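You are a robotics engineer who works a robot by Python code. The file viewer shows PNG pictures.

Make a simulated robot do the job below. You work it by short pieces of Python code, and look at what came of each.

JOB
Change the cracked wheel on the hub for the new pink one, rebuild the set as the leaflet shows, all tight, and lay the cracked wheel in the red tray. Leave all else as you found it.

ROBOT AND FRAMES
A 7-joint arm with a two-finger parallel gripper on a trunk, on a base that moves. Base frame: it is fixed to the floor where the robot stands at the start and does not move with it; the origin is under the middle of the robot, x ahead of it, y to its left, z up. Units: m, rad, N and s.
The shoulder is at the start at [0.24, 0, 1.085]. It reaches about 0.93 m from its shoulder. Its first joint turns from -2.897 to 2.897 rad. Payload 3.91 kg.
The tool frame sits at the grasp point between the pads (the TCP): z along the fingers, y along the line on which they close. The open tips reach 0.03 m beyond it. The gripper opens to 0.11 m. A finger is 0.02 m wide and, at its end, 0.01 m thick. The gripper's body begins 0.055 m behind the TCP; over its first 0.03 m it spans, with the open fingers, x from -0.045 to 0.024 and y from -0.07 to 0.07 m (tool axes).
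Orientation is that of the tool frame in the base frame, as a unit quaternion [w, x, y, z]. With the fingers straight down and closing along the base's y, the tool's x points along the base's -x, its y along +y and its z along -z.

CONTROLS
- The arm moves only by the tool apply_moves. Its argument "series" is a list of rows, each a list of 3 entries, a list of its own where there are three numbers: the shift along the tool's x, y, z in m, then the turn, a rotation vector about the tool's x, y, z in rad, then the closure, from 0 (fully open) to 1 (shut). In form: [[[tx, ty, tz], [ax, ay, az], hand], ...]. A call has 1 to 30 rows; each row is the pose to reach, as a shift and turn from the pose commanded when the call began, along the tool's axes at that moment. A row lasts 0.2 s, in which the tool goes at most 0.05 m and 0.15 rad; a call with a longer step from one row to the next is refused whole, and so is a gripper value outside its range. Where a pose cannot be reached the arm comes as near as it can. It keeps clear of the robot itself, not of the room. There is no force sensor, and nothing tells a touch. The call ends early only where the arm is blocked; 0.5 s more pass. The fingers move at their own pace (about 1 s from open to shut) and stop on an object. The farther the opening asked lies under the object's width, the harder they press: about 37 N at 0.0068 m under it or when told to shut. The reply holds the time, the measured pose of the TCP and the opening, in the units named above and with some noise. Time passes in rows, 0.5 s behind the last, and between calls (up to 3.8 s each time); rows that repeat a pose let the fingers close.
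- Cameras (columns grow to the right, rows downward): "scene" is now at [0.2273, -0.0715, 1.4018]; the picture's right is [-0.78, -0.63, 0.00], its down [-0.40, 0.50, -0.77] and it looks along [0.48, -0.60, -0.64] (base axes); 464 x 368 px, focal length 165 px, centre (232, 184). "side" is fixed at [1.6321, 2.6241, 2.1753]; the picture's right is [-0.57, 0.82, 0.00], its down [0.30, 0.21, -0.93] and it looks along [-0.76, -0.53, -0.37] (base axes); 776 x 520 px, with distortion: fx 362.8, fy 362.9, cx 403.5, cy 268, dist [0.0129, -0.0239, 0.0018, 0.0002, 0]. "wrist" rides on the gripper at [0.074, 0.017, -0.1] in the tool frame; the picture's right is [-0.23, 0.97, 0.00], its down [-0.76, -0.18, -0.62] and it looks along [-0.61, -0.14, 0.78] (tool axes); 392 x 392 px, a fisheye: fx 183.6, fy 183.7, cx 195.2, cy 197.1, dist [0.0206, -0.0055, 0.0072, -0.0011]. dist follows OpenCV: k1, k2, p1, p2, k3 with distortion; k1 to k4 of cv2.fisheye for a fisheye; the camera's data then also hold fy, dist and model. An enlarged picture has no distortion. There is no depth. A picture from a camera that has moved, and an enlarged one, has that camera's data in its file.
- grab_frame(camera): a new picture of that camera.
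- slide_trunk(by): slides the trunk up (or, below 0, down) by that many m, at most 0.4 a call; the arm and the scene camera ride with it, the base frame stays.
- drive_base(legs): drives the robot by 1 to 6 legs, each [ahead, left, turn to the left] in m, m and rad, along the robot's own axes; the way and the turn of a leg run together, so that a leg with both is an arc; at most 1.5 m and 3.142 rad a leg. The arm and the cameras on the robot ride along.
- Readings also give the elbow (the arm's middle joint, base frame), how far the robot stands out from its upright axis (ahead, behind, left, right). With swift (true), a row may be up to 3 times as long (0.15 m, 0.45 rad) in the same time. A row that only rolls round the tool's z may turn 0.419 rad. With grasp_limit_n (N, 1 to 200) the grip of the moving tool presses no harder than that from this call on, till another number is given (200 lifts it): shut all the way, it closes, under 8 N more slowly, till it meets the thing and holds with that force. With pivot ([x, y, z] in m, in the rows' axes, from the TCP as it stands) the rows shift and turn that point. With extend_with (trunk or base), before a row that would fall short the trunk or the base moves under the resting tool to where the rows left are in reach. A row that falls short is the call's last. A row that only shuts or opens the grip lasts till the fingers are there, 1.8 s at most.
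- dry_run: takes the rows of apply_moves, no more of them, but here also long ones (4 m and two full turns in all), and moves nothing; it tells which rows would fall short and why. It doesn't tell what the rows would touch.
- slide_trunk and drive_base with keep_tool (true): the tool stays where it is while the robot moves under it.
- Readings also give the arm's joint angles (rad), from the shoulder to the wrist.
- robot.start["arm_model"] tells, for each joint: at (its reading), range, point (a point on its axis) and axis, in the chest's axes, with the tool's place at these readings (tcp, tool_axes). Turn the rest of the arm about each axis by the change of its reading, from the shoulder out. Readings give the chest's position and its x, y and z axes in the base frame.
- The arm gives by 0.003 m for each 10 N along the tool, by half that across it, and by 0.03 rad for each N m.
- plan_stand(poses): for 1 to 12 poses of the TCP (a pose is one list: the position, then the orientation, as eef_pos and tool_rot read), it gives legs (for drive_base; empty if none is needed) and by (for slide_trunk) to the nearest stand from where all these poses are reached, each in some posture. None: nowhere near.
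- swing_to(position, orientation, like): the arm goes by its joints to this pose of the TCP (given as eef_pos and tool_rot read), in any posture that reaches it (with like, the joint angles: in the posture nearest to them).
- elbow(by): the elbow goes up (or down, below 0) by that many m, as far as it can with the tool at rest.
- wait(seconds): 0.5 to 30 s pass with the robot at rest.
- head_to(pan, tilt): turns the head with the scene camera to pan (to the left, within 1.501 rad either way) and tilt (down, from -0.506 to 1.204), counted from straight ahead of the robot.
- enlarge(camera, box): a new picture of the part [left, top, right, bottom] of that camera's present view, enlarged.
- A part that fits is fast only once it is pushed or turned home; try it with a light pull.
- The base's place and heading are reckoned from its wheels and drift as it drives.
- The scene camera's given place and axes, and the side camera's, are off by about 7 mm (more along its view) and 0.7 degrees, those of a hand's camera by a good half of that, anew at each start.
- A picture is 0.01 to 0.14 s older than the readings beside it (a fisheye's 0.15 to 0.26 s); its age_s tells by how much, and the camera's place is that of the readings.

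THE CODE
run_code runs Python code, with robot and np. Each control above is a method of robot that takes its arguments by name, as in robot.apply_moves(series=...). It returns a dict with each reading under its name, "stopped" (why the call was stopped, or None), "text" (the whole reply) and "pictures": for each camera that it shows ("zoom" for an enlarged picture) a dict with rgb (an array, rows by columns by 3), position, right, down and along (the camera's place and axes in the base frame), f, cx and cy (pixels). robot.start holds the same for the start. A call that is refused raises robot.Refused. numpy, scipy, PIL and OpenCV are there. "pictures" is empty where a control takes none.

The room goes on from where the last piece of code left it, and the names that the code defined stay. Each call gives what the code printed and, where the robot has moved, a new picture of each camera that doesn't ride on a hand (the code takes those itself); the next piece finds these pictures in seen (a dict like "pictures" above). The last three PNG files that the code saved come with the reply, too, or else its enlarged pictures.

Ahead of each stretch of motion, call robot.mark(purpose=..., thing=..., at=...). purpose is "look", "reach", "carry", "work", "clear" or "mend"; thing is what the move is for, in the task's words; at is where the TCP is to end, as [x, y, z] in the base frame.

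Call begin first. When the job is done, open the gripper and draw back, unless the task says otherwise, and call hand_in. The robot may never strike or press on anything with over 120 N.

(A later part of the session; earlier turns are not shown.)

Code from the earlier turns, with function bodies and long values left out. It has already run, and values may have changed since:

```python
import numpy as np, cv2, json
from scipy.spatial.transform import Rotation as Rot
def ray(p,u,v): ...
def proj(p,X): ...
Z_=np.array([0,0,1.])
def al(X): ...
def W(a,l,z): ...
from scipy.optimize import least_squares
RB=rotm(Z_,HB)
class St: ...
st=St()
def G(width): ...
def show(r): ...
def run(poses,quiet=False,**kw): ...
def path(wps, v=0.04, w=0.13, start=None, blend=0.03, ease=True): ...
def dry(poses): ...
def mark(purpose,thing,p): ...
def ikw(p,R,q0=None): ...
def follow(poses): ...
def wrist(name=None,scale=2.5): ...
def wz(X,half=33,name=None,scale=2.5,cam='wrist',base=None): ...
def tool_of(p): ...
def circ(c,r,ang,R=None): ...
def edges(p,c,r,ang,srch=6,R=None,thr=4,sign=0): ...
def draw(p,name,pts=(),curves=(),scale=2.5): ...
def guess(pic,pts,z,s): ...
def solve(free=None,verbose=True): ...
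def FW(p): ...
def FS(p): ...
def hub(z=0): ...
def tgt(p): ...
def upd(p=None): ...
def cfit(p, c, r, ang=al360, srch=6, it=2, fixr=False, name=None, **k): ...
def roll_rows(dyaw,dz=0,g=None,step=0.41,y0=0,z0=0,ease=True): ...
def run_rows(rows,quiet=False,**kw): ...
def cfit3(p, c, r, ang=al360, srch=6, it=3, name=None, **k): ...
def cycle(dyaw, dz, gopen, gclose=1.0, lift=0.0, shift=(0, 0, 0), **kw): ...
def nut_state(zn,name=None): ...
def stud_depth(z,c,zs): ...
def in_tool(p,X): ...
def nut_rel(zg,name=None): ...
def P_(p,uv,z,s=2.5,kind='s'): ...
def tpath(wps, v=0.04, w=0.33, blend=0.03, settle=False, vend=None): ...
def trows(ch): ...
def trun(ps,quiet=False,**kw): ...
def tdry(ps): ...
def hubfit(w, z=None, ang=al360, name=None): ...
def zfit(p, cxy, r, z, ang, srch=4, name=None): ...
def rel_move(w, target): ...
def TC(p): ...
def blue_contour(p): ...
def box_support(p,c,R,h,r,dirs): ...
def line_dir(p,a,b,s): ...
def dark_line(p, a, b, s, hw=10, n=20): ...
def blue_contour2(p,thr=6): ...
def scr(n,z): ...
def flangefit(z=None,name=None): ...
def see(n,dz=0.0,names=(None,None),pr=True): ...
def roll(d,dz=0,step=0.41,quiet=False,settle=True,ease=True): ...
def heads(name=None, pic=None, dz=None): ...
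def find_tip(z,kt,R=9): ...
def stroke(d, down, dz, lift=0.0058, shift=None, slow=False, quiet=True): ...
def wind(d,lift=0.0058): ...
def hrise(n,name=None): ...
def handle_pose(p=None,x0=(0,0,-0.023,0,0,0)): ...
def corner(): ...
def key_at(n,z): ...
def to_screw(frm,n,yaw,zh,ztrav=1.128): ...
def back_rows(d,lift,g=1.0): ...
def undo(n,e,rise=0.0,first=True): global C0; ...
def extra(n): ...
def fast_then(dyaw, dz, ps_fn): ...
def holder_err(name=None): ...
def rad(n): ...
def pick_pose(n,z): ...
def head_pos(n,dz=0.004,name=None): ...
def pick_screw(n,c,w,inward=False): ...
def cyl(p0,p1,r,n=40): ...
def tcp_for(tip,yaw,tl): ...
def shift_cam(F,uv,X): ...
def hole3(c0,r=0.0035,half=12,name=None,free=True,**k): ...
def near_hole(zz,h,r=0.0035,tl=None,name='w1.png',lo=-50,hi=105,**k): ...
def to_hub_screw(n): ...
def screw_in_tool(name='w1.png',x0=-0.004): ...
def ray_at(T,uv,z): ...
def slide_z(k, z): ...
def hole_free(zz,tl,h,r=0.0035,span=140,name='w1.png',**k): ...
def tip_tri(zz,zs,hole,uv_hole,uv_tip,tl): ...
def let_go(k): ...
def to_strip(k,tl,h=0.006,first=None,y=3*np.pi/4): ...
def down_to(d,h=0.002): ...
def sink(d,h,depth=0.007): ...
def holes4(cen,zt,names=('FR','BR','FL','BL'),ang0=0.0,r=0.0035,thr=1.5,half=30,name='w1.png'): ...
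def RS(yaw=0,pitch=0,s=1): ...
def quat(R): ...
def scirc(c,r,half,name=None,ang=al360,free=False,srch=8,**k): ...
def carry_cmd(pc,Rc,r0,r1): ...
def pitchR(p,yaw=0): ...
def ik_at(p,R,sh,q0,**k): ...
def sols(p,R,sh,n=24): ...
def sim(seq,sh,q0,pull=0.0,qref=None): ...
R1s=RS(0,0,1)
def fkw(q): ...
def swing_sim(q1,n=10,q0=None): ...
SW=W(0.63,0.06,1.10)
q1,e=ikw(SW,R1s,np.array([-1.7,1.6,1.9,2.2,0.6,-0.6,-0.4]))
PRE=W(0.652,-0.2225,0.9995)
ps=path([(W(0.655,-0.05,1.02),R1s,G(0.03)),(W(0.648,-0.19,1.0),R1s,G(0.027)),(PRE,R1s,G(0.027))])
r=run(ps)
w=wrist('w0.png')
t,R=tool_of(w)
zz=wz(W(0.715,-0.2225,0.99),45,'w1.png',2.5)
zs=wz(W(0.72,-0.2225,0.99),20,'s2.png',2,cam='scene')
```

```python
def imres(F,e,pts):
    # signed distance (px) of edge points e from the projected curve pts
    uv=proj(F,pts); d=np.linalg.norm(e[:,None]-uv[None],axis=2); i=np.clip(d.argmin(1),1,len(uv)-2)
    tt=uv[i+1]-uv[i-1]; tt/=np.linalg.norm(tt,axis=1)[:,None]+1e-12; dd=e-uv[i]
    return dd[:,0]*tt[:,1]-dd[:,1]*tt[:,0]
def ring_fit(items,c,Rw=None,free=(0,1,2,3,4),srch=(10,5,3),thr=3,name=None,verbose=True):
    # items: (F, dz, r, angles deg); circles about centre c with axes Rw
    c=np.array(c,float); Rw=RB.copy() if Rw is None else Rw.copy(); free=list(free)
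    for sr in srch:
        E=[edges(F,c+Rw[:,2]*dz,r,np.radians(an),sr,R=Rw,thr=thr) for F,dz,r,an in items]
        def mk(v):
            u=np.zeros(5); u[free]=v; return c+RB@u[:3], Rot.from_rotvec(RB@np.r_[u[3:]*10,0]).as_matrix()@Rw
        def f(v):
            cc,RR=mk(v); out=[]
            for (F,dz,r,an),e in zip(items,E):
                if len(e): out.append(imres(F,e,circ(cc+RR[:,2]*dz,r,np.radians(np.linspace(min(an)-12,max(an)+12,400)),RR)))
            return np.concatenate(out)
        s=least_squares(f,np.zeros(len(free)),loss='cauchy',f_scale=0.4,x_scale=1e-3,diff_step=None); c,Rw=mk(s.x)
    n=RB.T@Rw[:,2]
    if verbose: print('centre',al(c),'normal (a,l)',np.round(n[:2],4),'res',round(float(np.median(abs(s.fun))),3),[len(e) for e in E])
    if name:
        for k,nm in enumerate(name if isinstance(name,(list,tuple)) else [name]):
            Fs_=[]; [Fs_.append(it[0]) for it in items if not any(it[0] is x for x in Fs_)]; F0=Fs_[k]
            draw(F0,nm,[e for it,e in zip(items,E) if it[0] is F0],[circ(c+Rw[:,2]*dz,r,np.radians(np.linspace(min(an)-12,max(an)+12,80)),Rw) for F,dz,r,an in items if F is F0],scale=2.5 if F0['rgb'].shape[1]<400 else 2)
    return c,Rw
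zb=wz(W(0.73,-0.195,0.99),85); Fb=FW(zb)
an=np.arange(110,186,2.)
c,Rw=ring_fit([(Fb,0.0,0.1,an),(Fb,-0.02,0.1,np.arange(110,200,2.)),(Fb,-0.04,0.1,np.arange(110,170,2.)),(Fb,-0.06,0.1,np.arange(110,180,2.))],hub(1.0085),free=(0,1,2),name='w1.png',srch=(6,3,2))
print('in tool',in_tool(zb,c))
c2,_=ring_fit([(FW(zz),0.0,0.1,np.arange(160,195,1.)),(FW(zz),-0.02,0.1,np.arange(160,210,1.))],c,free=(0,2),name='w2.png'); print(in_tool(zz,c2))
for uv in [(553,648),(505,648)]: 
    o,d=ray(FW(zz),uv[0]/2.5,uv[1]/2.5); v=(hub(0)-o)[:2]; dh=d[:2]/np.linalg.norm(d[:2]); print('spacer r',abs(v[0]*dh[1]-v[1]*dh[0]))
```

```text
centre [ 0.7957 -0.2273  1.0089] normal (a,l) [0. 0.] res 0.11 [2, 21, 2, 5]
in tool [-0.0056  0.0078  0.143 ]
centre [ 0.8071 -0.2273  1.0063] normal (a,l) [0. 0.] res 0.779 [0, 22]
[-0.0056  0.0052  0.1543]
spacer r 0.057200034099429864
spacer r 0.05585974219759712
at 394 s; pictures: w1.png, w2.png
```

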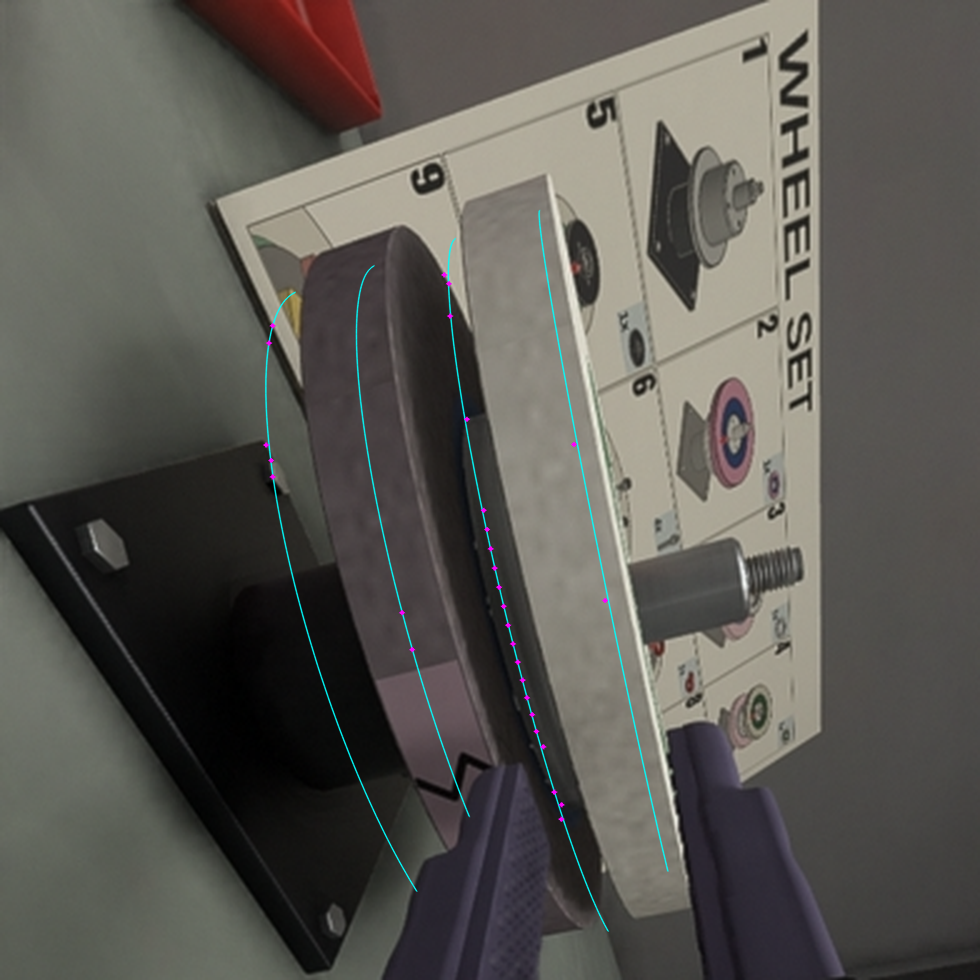

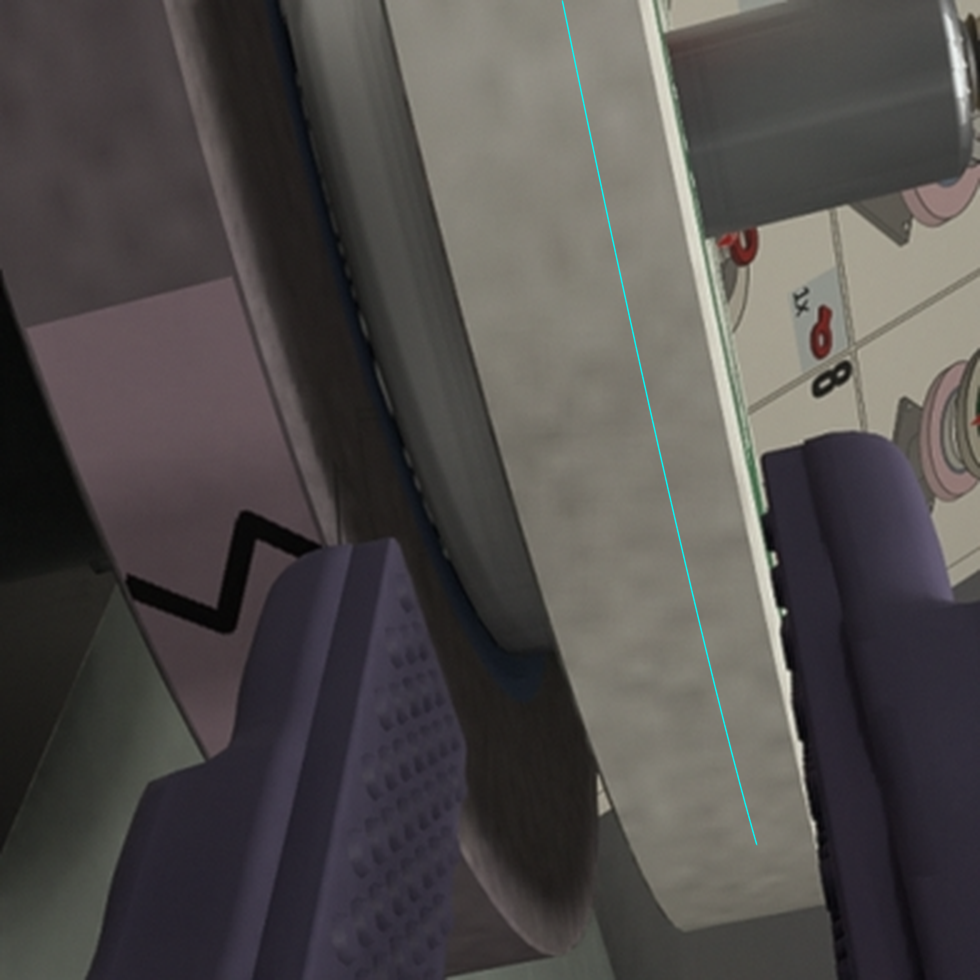

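```python
c,Rw=ring_fit([(Fb,0.0,0.1,np.arange(110,186,2.)),(Fb,-0.02,0.1,np.arange(110,200,2.)),(Fb,-0.04,0.1,np.arange(110,170,2.)),(Fb,-0.06,0.1,np.arange(110,180,2.))],hub(1.0125),free=(0,1,2),name='w1.png',srch=(7,4,2))
print('in tool',in_tool(zb,c))
Fz=FW(zz)
c2,_=ring_fit([(Fz,0.0,0.1,np.arange(160,195,1.)),(Fz,-0.02,0.1,np.arange(160,210,1.))],c,free=(0,2),name='w2.png',srch=(5,3,2)); print(in_tool(zz,c2))
# finger tips in the scene camera
t,R=tool_of(zz); w2_=st.last['gripper_width']/2
box=lambda y0,y1,z0,z1:[np.array([[x,y,z] for x,z in[(-.01,z0),(-.01,z1),(.01,z1),(.01,z0),(-.01,z0)]])@R.T+t for y in (y0,y1)]
draw(FS(zs),'s2.png',curves=box(w2_+0.01,w2_+0.01,0.002,0.031)+box(w2_+0.015,w2_+0.015,-0.04,0.002)+[circ(hub(1.0085),0.1,np.linspace(0,6.29,100))],scale=2)
```

```text
centre [ 0.8121 -0.218   1.0121] normal (a,l) [0. 0.] res 0.149 [34, 42, 5, 5]
in tool [0.0036 0.011  0.1594]
centre [ 0.8109 -0.218   1.0123] normal (a,l) [0. 0.] res 0.153 [32, 38]
[0.0036 0.0111 0.1582]
at 394 s; pictures: w1.png, w2.png, s2.png
```

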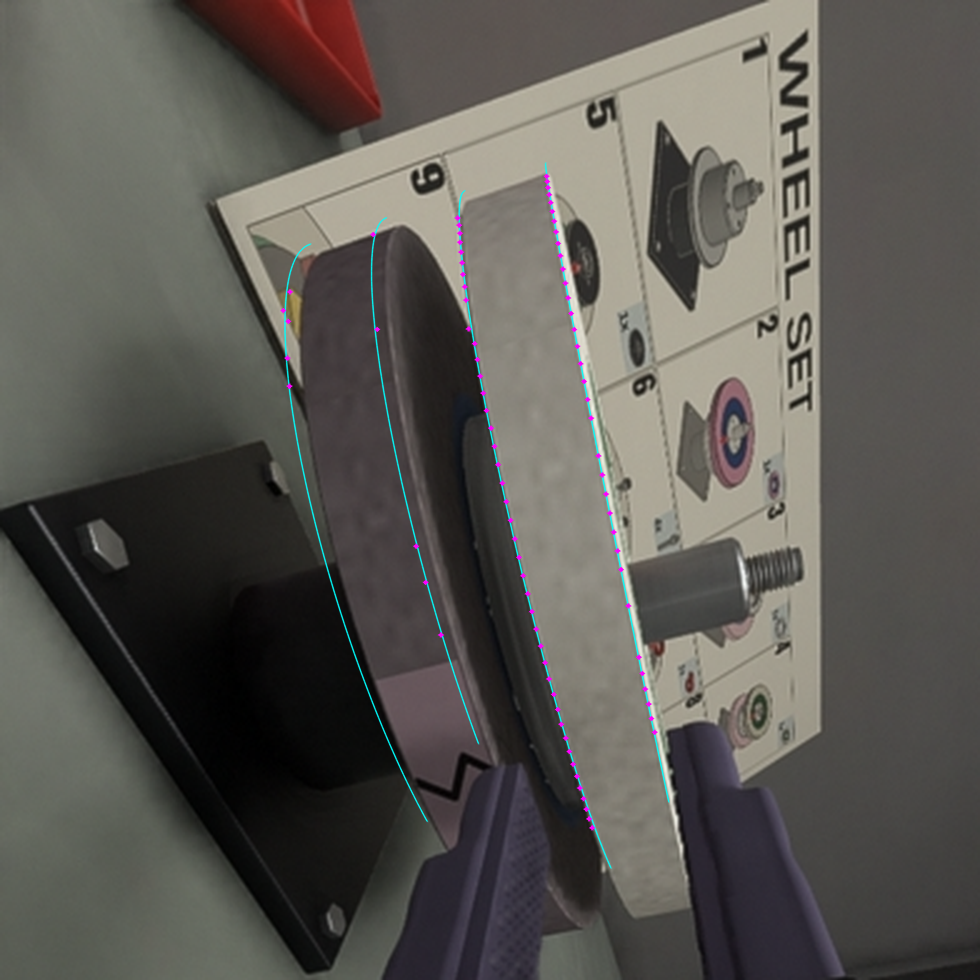

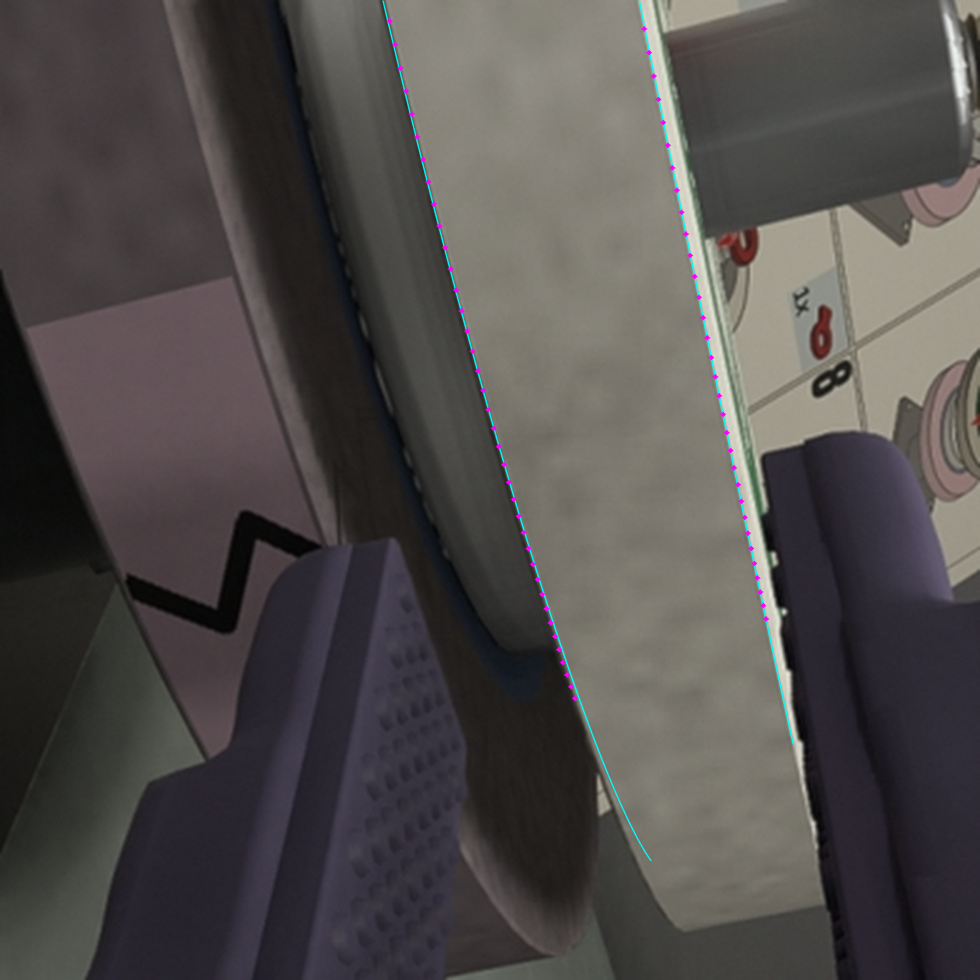

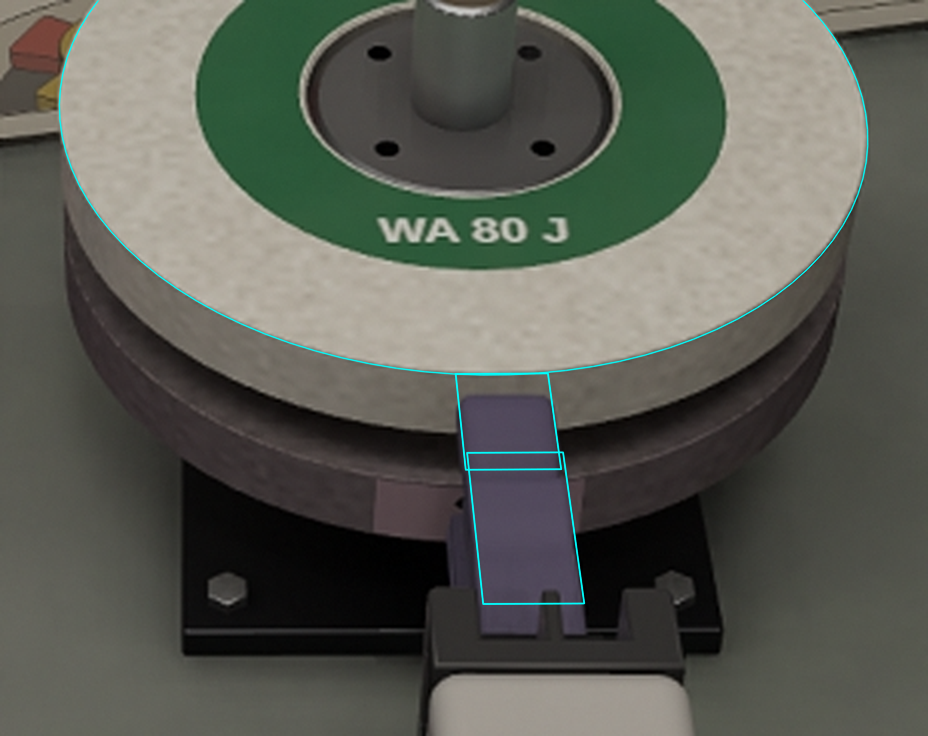

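```python
def sil(F,uvs,rs,c0,s=2.5):
    def f(v):
        out=[]
        for uv,r_ in zip(uvs,rs):
            o,d=ray(F,uv[0]/s,uv[1]/s); x=(W(v[0],v[1],0)-o)[:2]; dh=d[:2]/np.linalg.norm(d[:2]); out.append(abs(x[0]*dh[1]-x[1]*dh[0])-r_)
        return out
    s_=least_squares(f,al(c0)[:2]); return s_.x,s_.fun
ax,res=sil(Fb,[(505,188),(665,912),(360,238),(565,931),(690,551),(700,630)],[0.1,0.1,0.1,0.1,0.0125,0.0125],hub(1.0)); print(ax,res)
for nm,z0,an in [('white top',1.012,np.arange(110,186,2.)),('white bottom',0.9925,np.arange(110,200,2.)),('crack top',0.9767,np.arange(110,170,2.)),('crack bottom',0.957,np.arange(110,180,2.))]:
    print(nm,end=' '); cc,_=ring_fit([(Fb,0.0,0.1,an)],W(*ax,z0),free=(2,),srch=(5,3,2)); print('   tool',in_tool(zb,cc))
for uv in [(553,648),(520,649)]: 
    o,d=ray(FW(zz),uv[0]/2.5,uv[1]/2.5); v=(W(*ax,0)-o)[:2]; dh=d[:2]/np.linalg.norm(d[:2]); print('spacer r',abs(v[0]*dh[1]-v[1]*dh[0]))
o,d=ray(Fb,477/2.5,415/2.5); v=(W(*ax,0)-o)[:2]; dh=d[:2]/np.linalg.norm(d[:2]); print('spacer r left',abs(v[0]*dh[1]-v[1]*dh[0]))
```

```text
[ 0.8033 -0.2212] [ 0.0002 -0.0001  0.0001 -0.0001 -0.0009 -0.0006]
white top centre [ 0.8033 -0.2212  1.0123] normal (a,l) [0. 0.] res 0.139 [32]
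   tool [0.0005 0.0111 0.1506]
white bottom centre [ 0.8033 -0.2212  0.9932] normal (a,l) [0. 0.] res 0.168 [40]
   tool [ 0.0004 -0.0079  0.1506]
crack top centre [ 0.8033 -0.2212  0.9761] normal (a,l) [0. 0.] res 0.158 [30]
   tool [ 0.0004 -0.0251  0.1505]
crack bottom centre [ 0.8033 -0.2212  0.957 ] normal (a,l) [0. 0.] res 0.31 [33]
   tool [ 0.0004 -0.0441  0.1505]
spacer r 0.059789355274625255
spacer r 0.05899037377003598
spacer r left 0.06011140499356829
at 394 s; pictures: none, as the robot has not moved
```

```python
p0=st.p.copy(); g=st.g
def seg(*pts,R=None,g=None): return [(p,st.R if R is None else R,st.g if g is None else g) for p in pts]
r=run(seg(p0+W(0.008,0.0004,0.002),p0+W(0.02,0.0004,0.0025),p0+W(0.032,0.0004,0.003),p0+W(0.041,0.0004,0.0042),p0+W(0.045,0.0004,0.0045),p0+W(0.045,0.0004,0.0045)))
def side_meas(zt_guess,dist,low=True,name='w1.png',an_t=np.arange(115,168,2.),an_b=np.arange(115,172,2.)):
    w=wrist(); t,R=tool_of(w); c=t+R@np.array([0,zt_guess,dist])
    z=wz(c+W(-0.085,0.035,-0.015),70); F=FW(z)
    it=[(F,-0.00045,0.1,an_t),(F,-0.01955,0.1,an_b)]+([(F,-0.03665,0.1,np.arange(115,165,2.))] if low else [])
    cc,_=ring_fit(it,c,free=(2,),name=name,srch=(8,4,2)); k=in_tool(z,cc); print('top centre in tool',k); return k,z
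k,z=side_meas(0.0116-0.0045,0.1055)
t,R=tool_of(z); zz=wz(t+R@np.array([0.01,-0.016,0.004]),18,'w2.png')
```

```text
t 395.6 stop None | alz [ 0.6975 -0.2215  1.0035] yaw 2.556 err mm [ 0.5  0.6 -0.5] rot [ 0.002 -0.002  0.   ] w 0.0266 
   q [-1.084, 1.201, 1.929, 2.346, 0.504, -1.332, 0.023] elb [0.38 0.12 1.01] trunk [-0.672, 0.01]
centre [ 0.803  -0.2216  1.0113] normal (a,l) [0. 0.] res 0.461 [20, 25, 24]
top centre in tool [-0.      0.0065  0.1055]
at 396 s; pictures: scene, side, w1.png, w2.png
```

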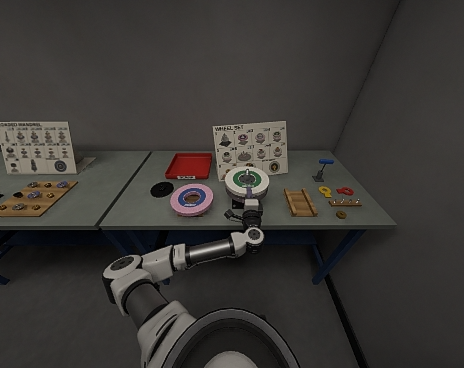

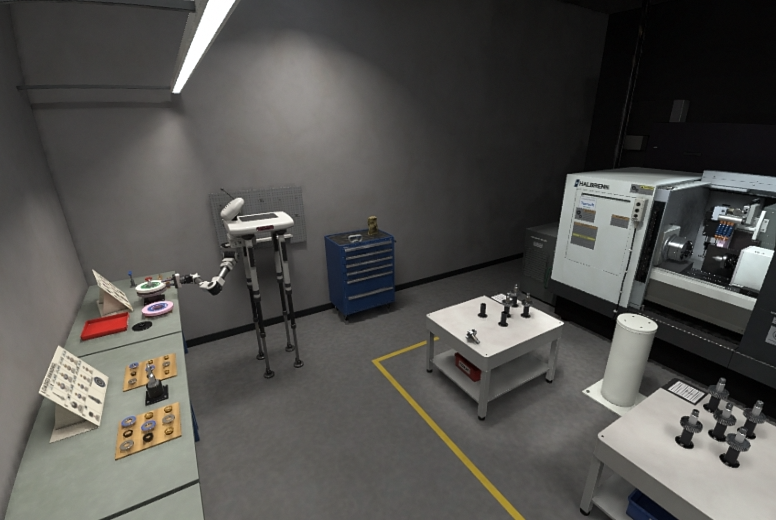

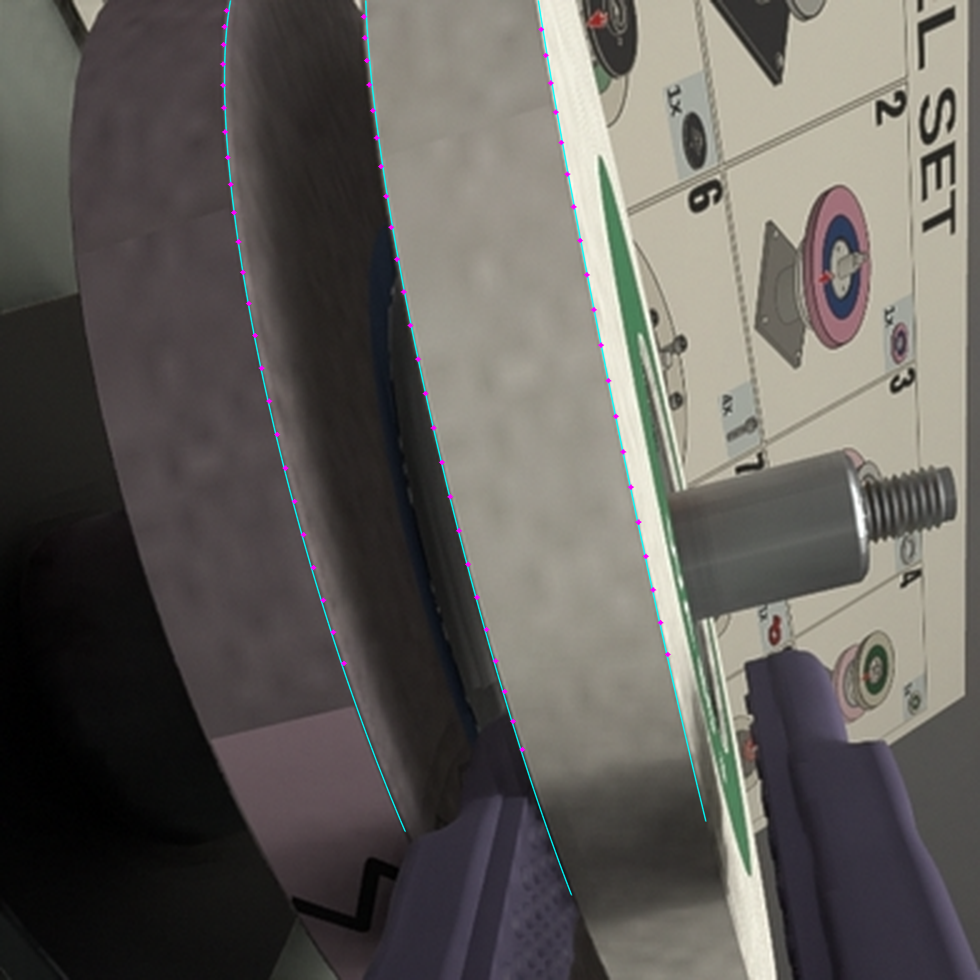

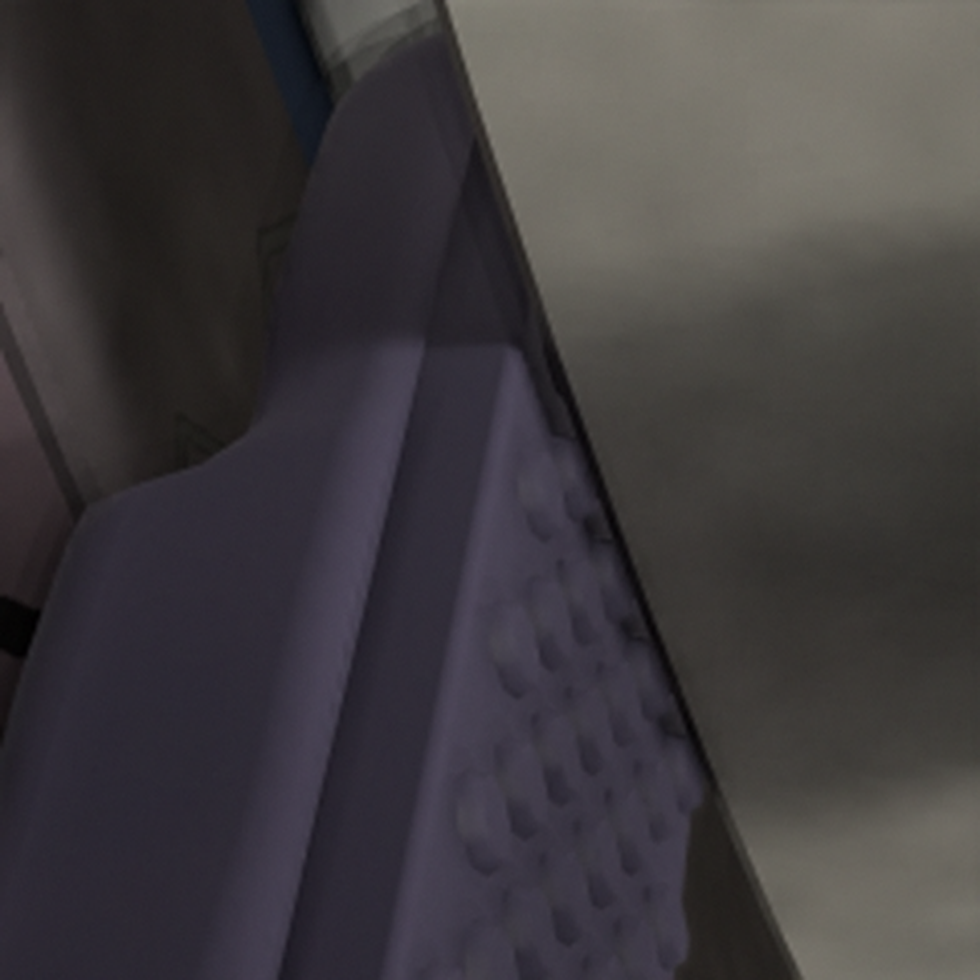

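```python
p0=st.p.copy(); p1=p0+W(0.0112,0,-0.0002)
r=run(seg(p0+W(0.004,0,-0.0001),p0+W(0.008,0,-0.0002),p1)+seg(p1,g=1.0),grasp_limit_n=200)
WG=p1.copy()
def wheel_in_hand(k0=None,name=None,free=(2,3,4),nrm=None):
    w=wrist(); t,R=tool_of(w); k0=np.array([0,0.0097,0.094]) if k0 is None else k0
    Rw=R@np.array([[0,1,0],[0,0,1],[1,0,0.]]) if nrm is None else R@nrm
    c=t+R@k0; z=wz(c+W(-0.05,0.06,-0.01),95); F=FW(z)
    it=[(F,-0.00045,0.1,np.arange(112,166,1.5)),(F,-0.01955,0.1,np.arange(112,168,1.5))]
    cc,Rw=ring_fit(it,c,Rw=Rw,free=free,name=name,srch=(8,4,2)); k=in_tool(z,cc); print('in tool',k,'normal in tool',np.round(R.T@Rw[:,2],4)); return k,R.T@Rw
k,nr=wheel_in_hand(name='w1.png',free=(2,))
zs=wz(hub(1.0),28,'s2.png',2,cam='scene')
```

```text
t 397.9 stop None | alz [ 0.7091 -0.2223  1.0036] yaw -1.537 err mm [ 0.9 -0.2 -0.2] rot [-0.     0.012 -0.002] w 0.0202 
   q [-1.07, 1.201, 1.906, 2.318, 0.476, -1.312, 0.024] elb [0.38 0.12 1.02] trunk [-0.672, 0.01]
centre [ 0.803  -0.2228  1.0117] normal (a,l) [ 0.0124 -0.0016] res 0.253 [36, 37]
in tool [-0.      0.0096  0.094 ] normal in tool [-0.  1.  0.]
at 398 s; pictures: scene, side, w1.png, s2.png
```

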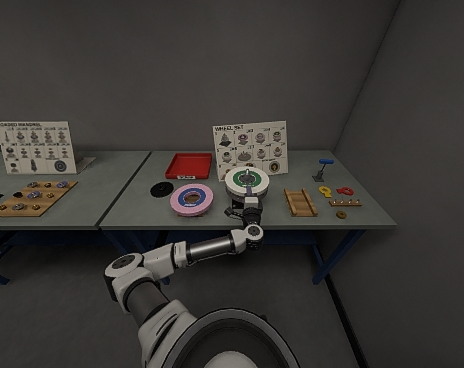

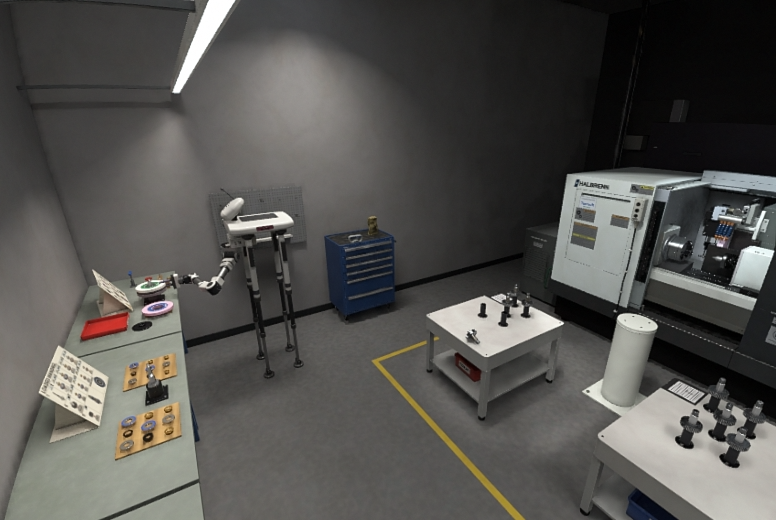

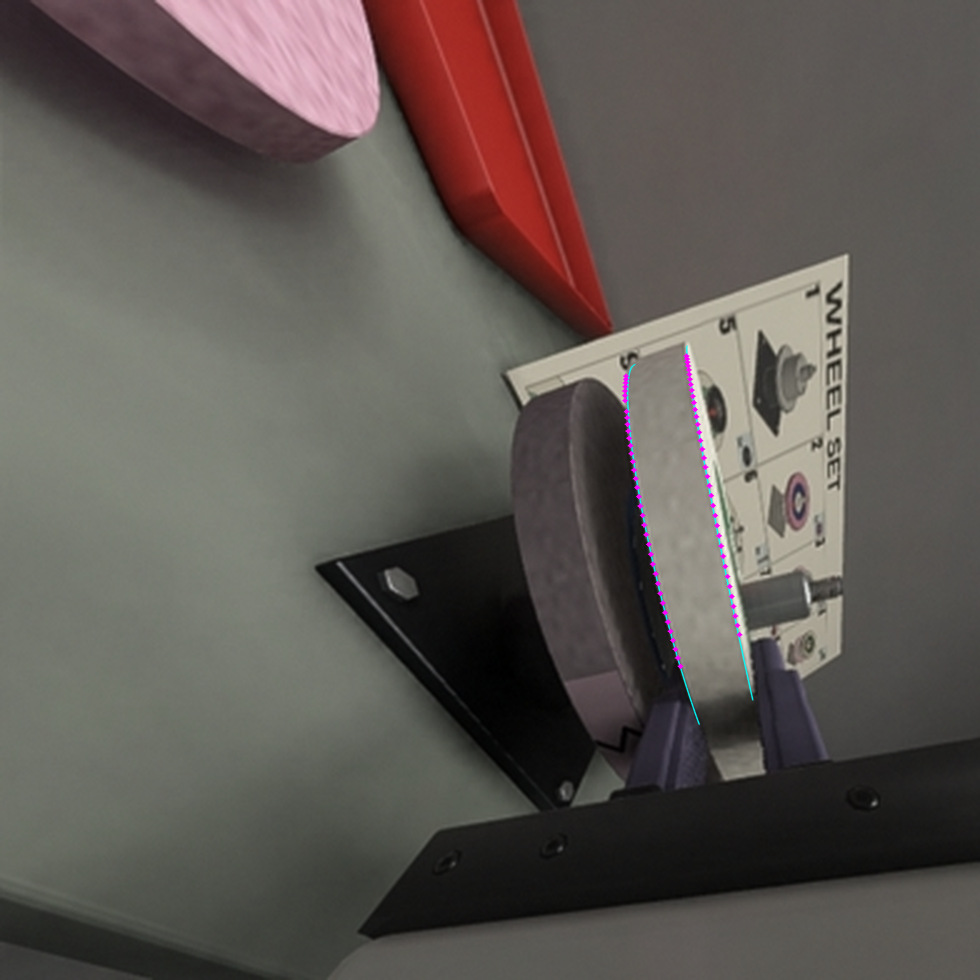

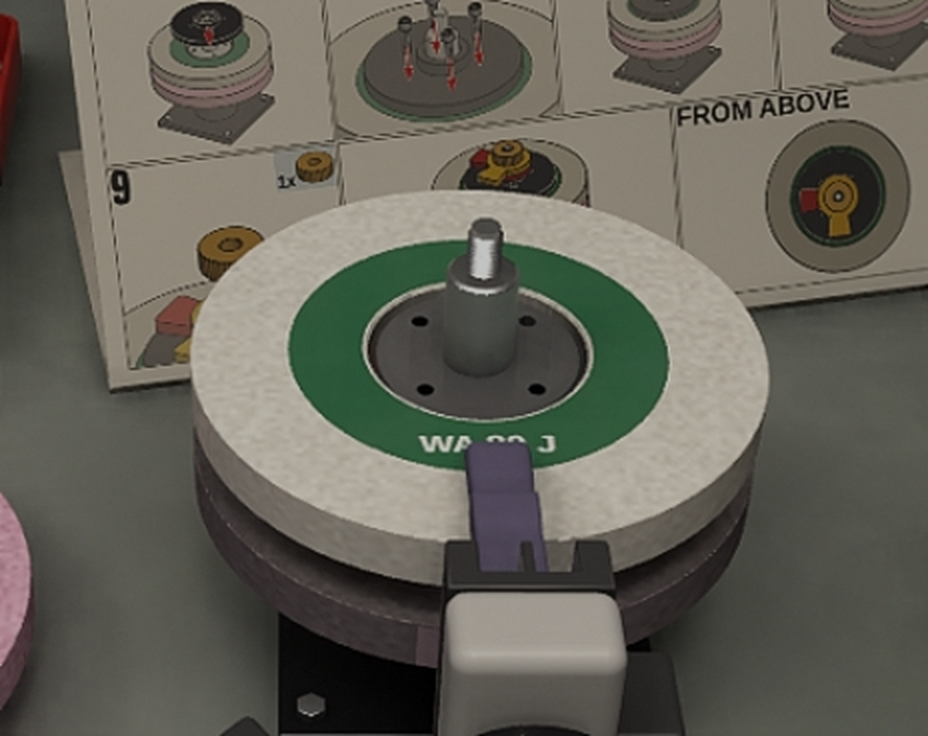

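```python
mark('carry','white wheel',W(0.676,-0.482,0.91))
p0=st.p.copy()
r=run([(p0+Z_*0.002,RS(0,-0.008,1),1.0),(p0+Z_*0.005,RS(0,-0.016,1),1.0),(p0+Z_*0.009,RS(0,-0.02,1),1.0),(p0+Z_*0.009,RS(0,-0.02,1),1.0)])
def wheel_in_hand(k0=None,name=None,free=(2,3,4),nrm=None):
    w=wrist(); t,R=tool_of(w); k0=np.array([0,0.0097,0.094]) if k0 is None else k0
    Rw=R@np.array([[0,1,0],[0,0,1],[1,0,0.]]) if nrm is None else R@nrm
    c=t+R@k0; z=wz(t+R@np.array([0.047,0.0,0.02]),68); F=FW(z)
    it=[(F,-0.00045,0.1,np.arange(112,166,1.5)),(F,-0.01955,0.1,np.arange(112,168,1.5))]
    cc,Rw=ring_fit(it,c,Rw=Rw,free=free,name=name,srch=(8,4,2)); k=in_tool(z,cc); print('in tool',k,'normal in tool',np.round(R.T@Rw[:,2],4)); return k,R.T@Rw
k,nr=wheel_in_hand(name='w1.png')
zs=wz(hub(1.01),24,None,cam='scene'); Fs=FS(zs)
c,Rw=ring_fit([(Fs,0,0.066,np.r_[-160:160:4.]),(Fs,0,0.04,np.r_[30:330:6.]),(Fs,0,0.0998,np.r_[-80:80:3.])],hub(1.02),name='s2.png',srch=(10,4,2))
```

```text
t 399.2 stop None | alz [ 0.7087 -0.221   1.0125] yaw -1.496 err mm [ 0.5  1.1 -0.3] rot [-0.001  0.036 -0.002] w 0.0202 
   q [-1.066, 1.211, 1.878, 2.332, 0.442, -1.321, 0.044] elb [0.38 0.12 1.02] trunk [-0.672, 0.01]
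centre [ 0.8023 -0.2232  1.0205] normal (a,l) [ 0.0469 -0.009 ] res 0.19 [30, 38]
in tool [0.     0.0066 0.0941] normal in tool [-0.0096  0.9995  0.0304]
centre [ 0.8019 -0.2222  1.0194] normal (a,l) [0.0181 0.0007] res 0.091 [80, 37, 54]
at 399 s; pictures: scene, side, w1.png, s2.png
```

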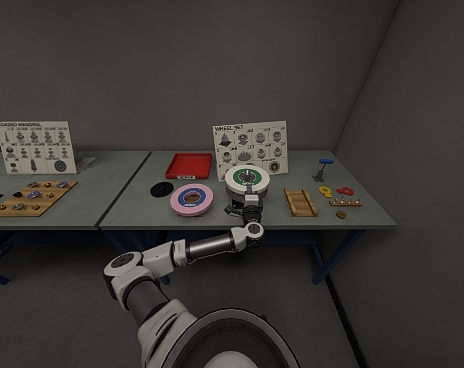

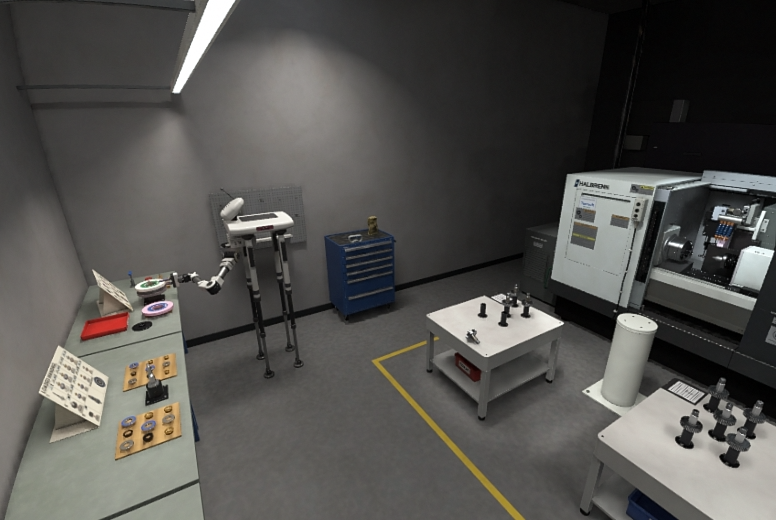

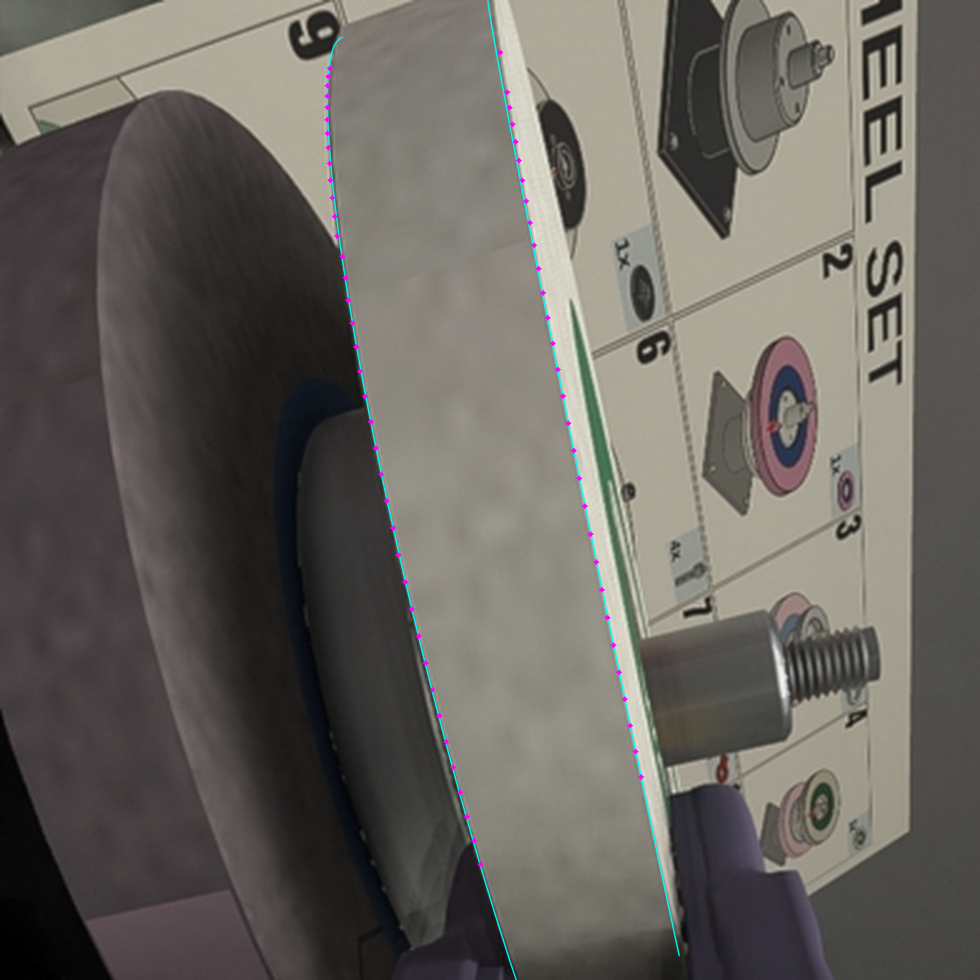

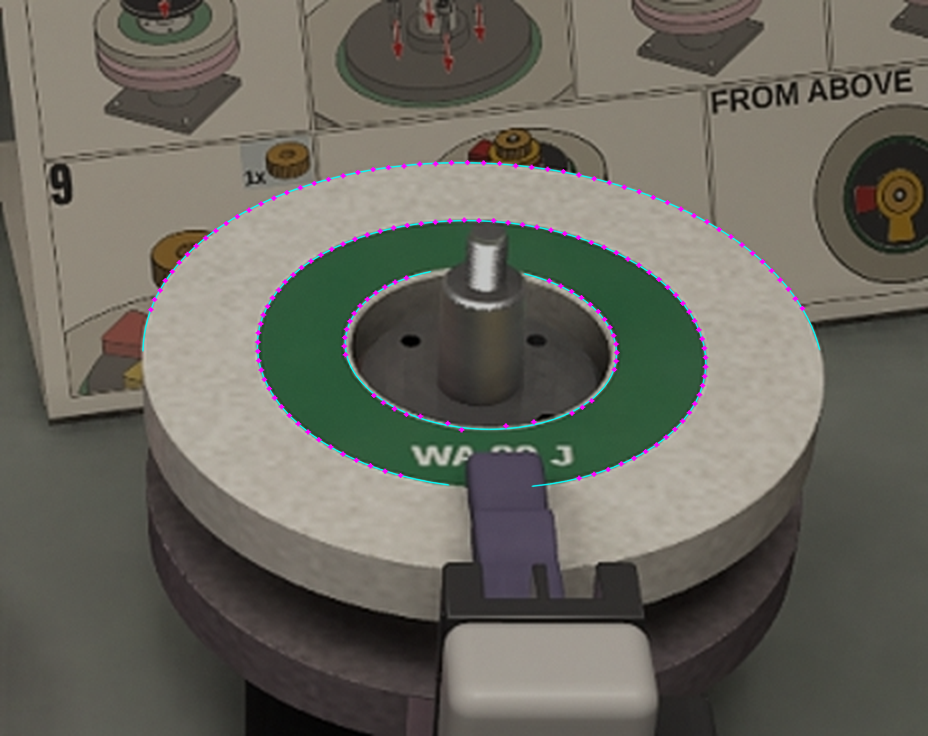

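```python
RL=RS(0,-0.036,1); p0=st.p.copy(); a0=al(p0)
RESTP=W(0.673,-0.4825,0.9127)
ps=[(p0+Z_*0.004,RS(0,-0.03,1),1.0),(p0+Z_*0.010,RL,1.0),(p0+Z_*0.018,RL,1.0)]
ps+=path([(W(a0[0],a0[1],1.092),RL,1.0),(W(0.695,-0.37,1.092),RL,1.0),(RESTP+W(0,0.003,0.12),RL,1.0),(RESTP+Z_*0.03,RL,1.0)],start=ps[-1],v=0.03,blend=0.02)
ps+=[(RESTP+Z_*0.022,RL,1.0),(RESTP+Z_*0.014,RL,1.0),(RESTP+Z_*0.009,RL,1.0),(RESTP+Z_*0.009,RL,1.0)]
print(len(ps)); dry(ps); print(np.array([al(p[0]) for p in ps]).round(3))
```

```text
24
every row is in reach
[[ 0.708 -0.222  1.017]
 [ 0.708 -0.222  1.023]
 [ 0.708 -0.222  1.031]
 [ 0.708 -0.222  1.044]
 [ 0.708 -0.222  1.073]
 [ 0.707 -0.233  1.09 ]
 [ 0.705 -0.258  1.092]
 [ 0.702 -0.286  1.092]
 [ 0.7   -0.313  1.092]
 [ 0.698 -0.342  1.092]
 [ 0.695 -0.369  1.09 ]
 [ 0.69  -0.393  1.079]
 [ 0.685 -0.418  1.066]
 [ 0.681 -0.442  1.053]
 [ 0.676 -0.465  1.04 ]
 [ 0.673 -0.479  1.02 ]
 [ 0.673 -0.481  0.993]
 [ 0.673 -0.482  0.966]
 [ 0.673 -0.482  0.95 ]
 [ 0.673 -0.482  0.943]
 [ 0.673 -0.482  0.935]
 [ 0.673 -0.482  0.927]
 [ 0.673 -0.482  0.922]
 [ 0.673 -0.482  0.922]]
at 399 s; pictures: scene, side
```

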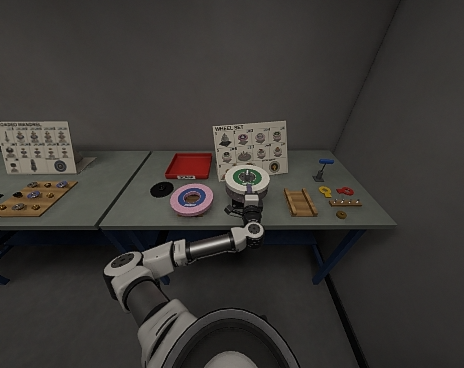

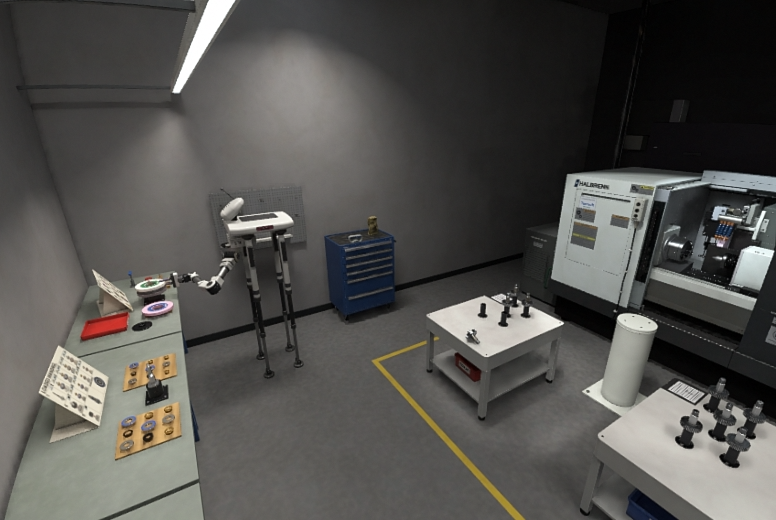

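```python
r=run(ps)
def wheel_scene(c0,name='s2.png',half=24,free=(0,1,2,3,4),srch=(14,5,2),inner=True,outer=np.r_[-80:80:3.],mid=np.r_[-160:160:4.]):
    zs=wz(c0,half,None,cam='scene'); Fs=FS(zs)
    it=[(Fs,0,0.066,mid)]
    c,Rw=ring_fit(it,c0,free=(0,1),srch=srch,verbose=False)
    it+=([(Fs,0,0.04,np.r_[0:360:6.])] if inner else [])+[(Fs,0,0.0998,outer)]
    return ring_fit(it,c,name=name,srch=(4,3,2),free=free)
c,Rw=wheel_scene(st.p+W(0.0928,0,0.0073))
w=wrist('w0.png'); t,R=tool_of(w); zz=wz(W(0.69,-0.45,0.90),45,'w1.png')
```

```text
t 404.5 stop None | alz [ 0.6728 -0.4832  0.9204] yaw 1.499 err mm [-0.2 -0.7 -1.3] rot [-0.003 -0.001 -0.002] w 0.0202 
   q [-0.215, 1.037, 1.841, 1.84, 0.609, -1.733, -0.084] elb [ 0.49 -0.12  0.97] trunk [-0.672, 0.01]
centre [ 0.7669 -0.4849  0.9288] normal (a,l) [-0.0107  0.0054] res 0.333 [52, 40, 31]
at 405 s; pictures: scene, side, s2.png, w0.png, w1.png
```

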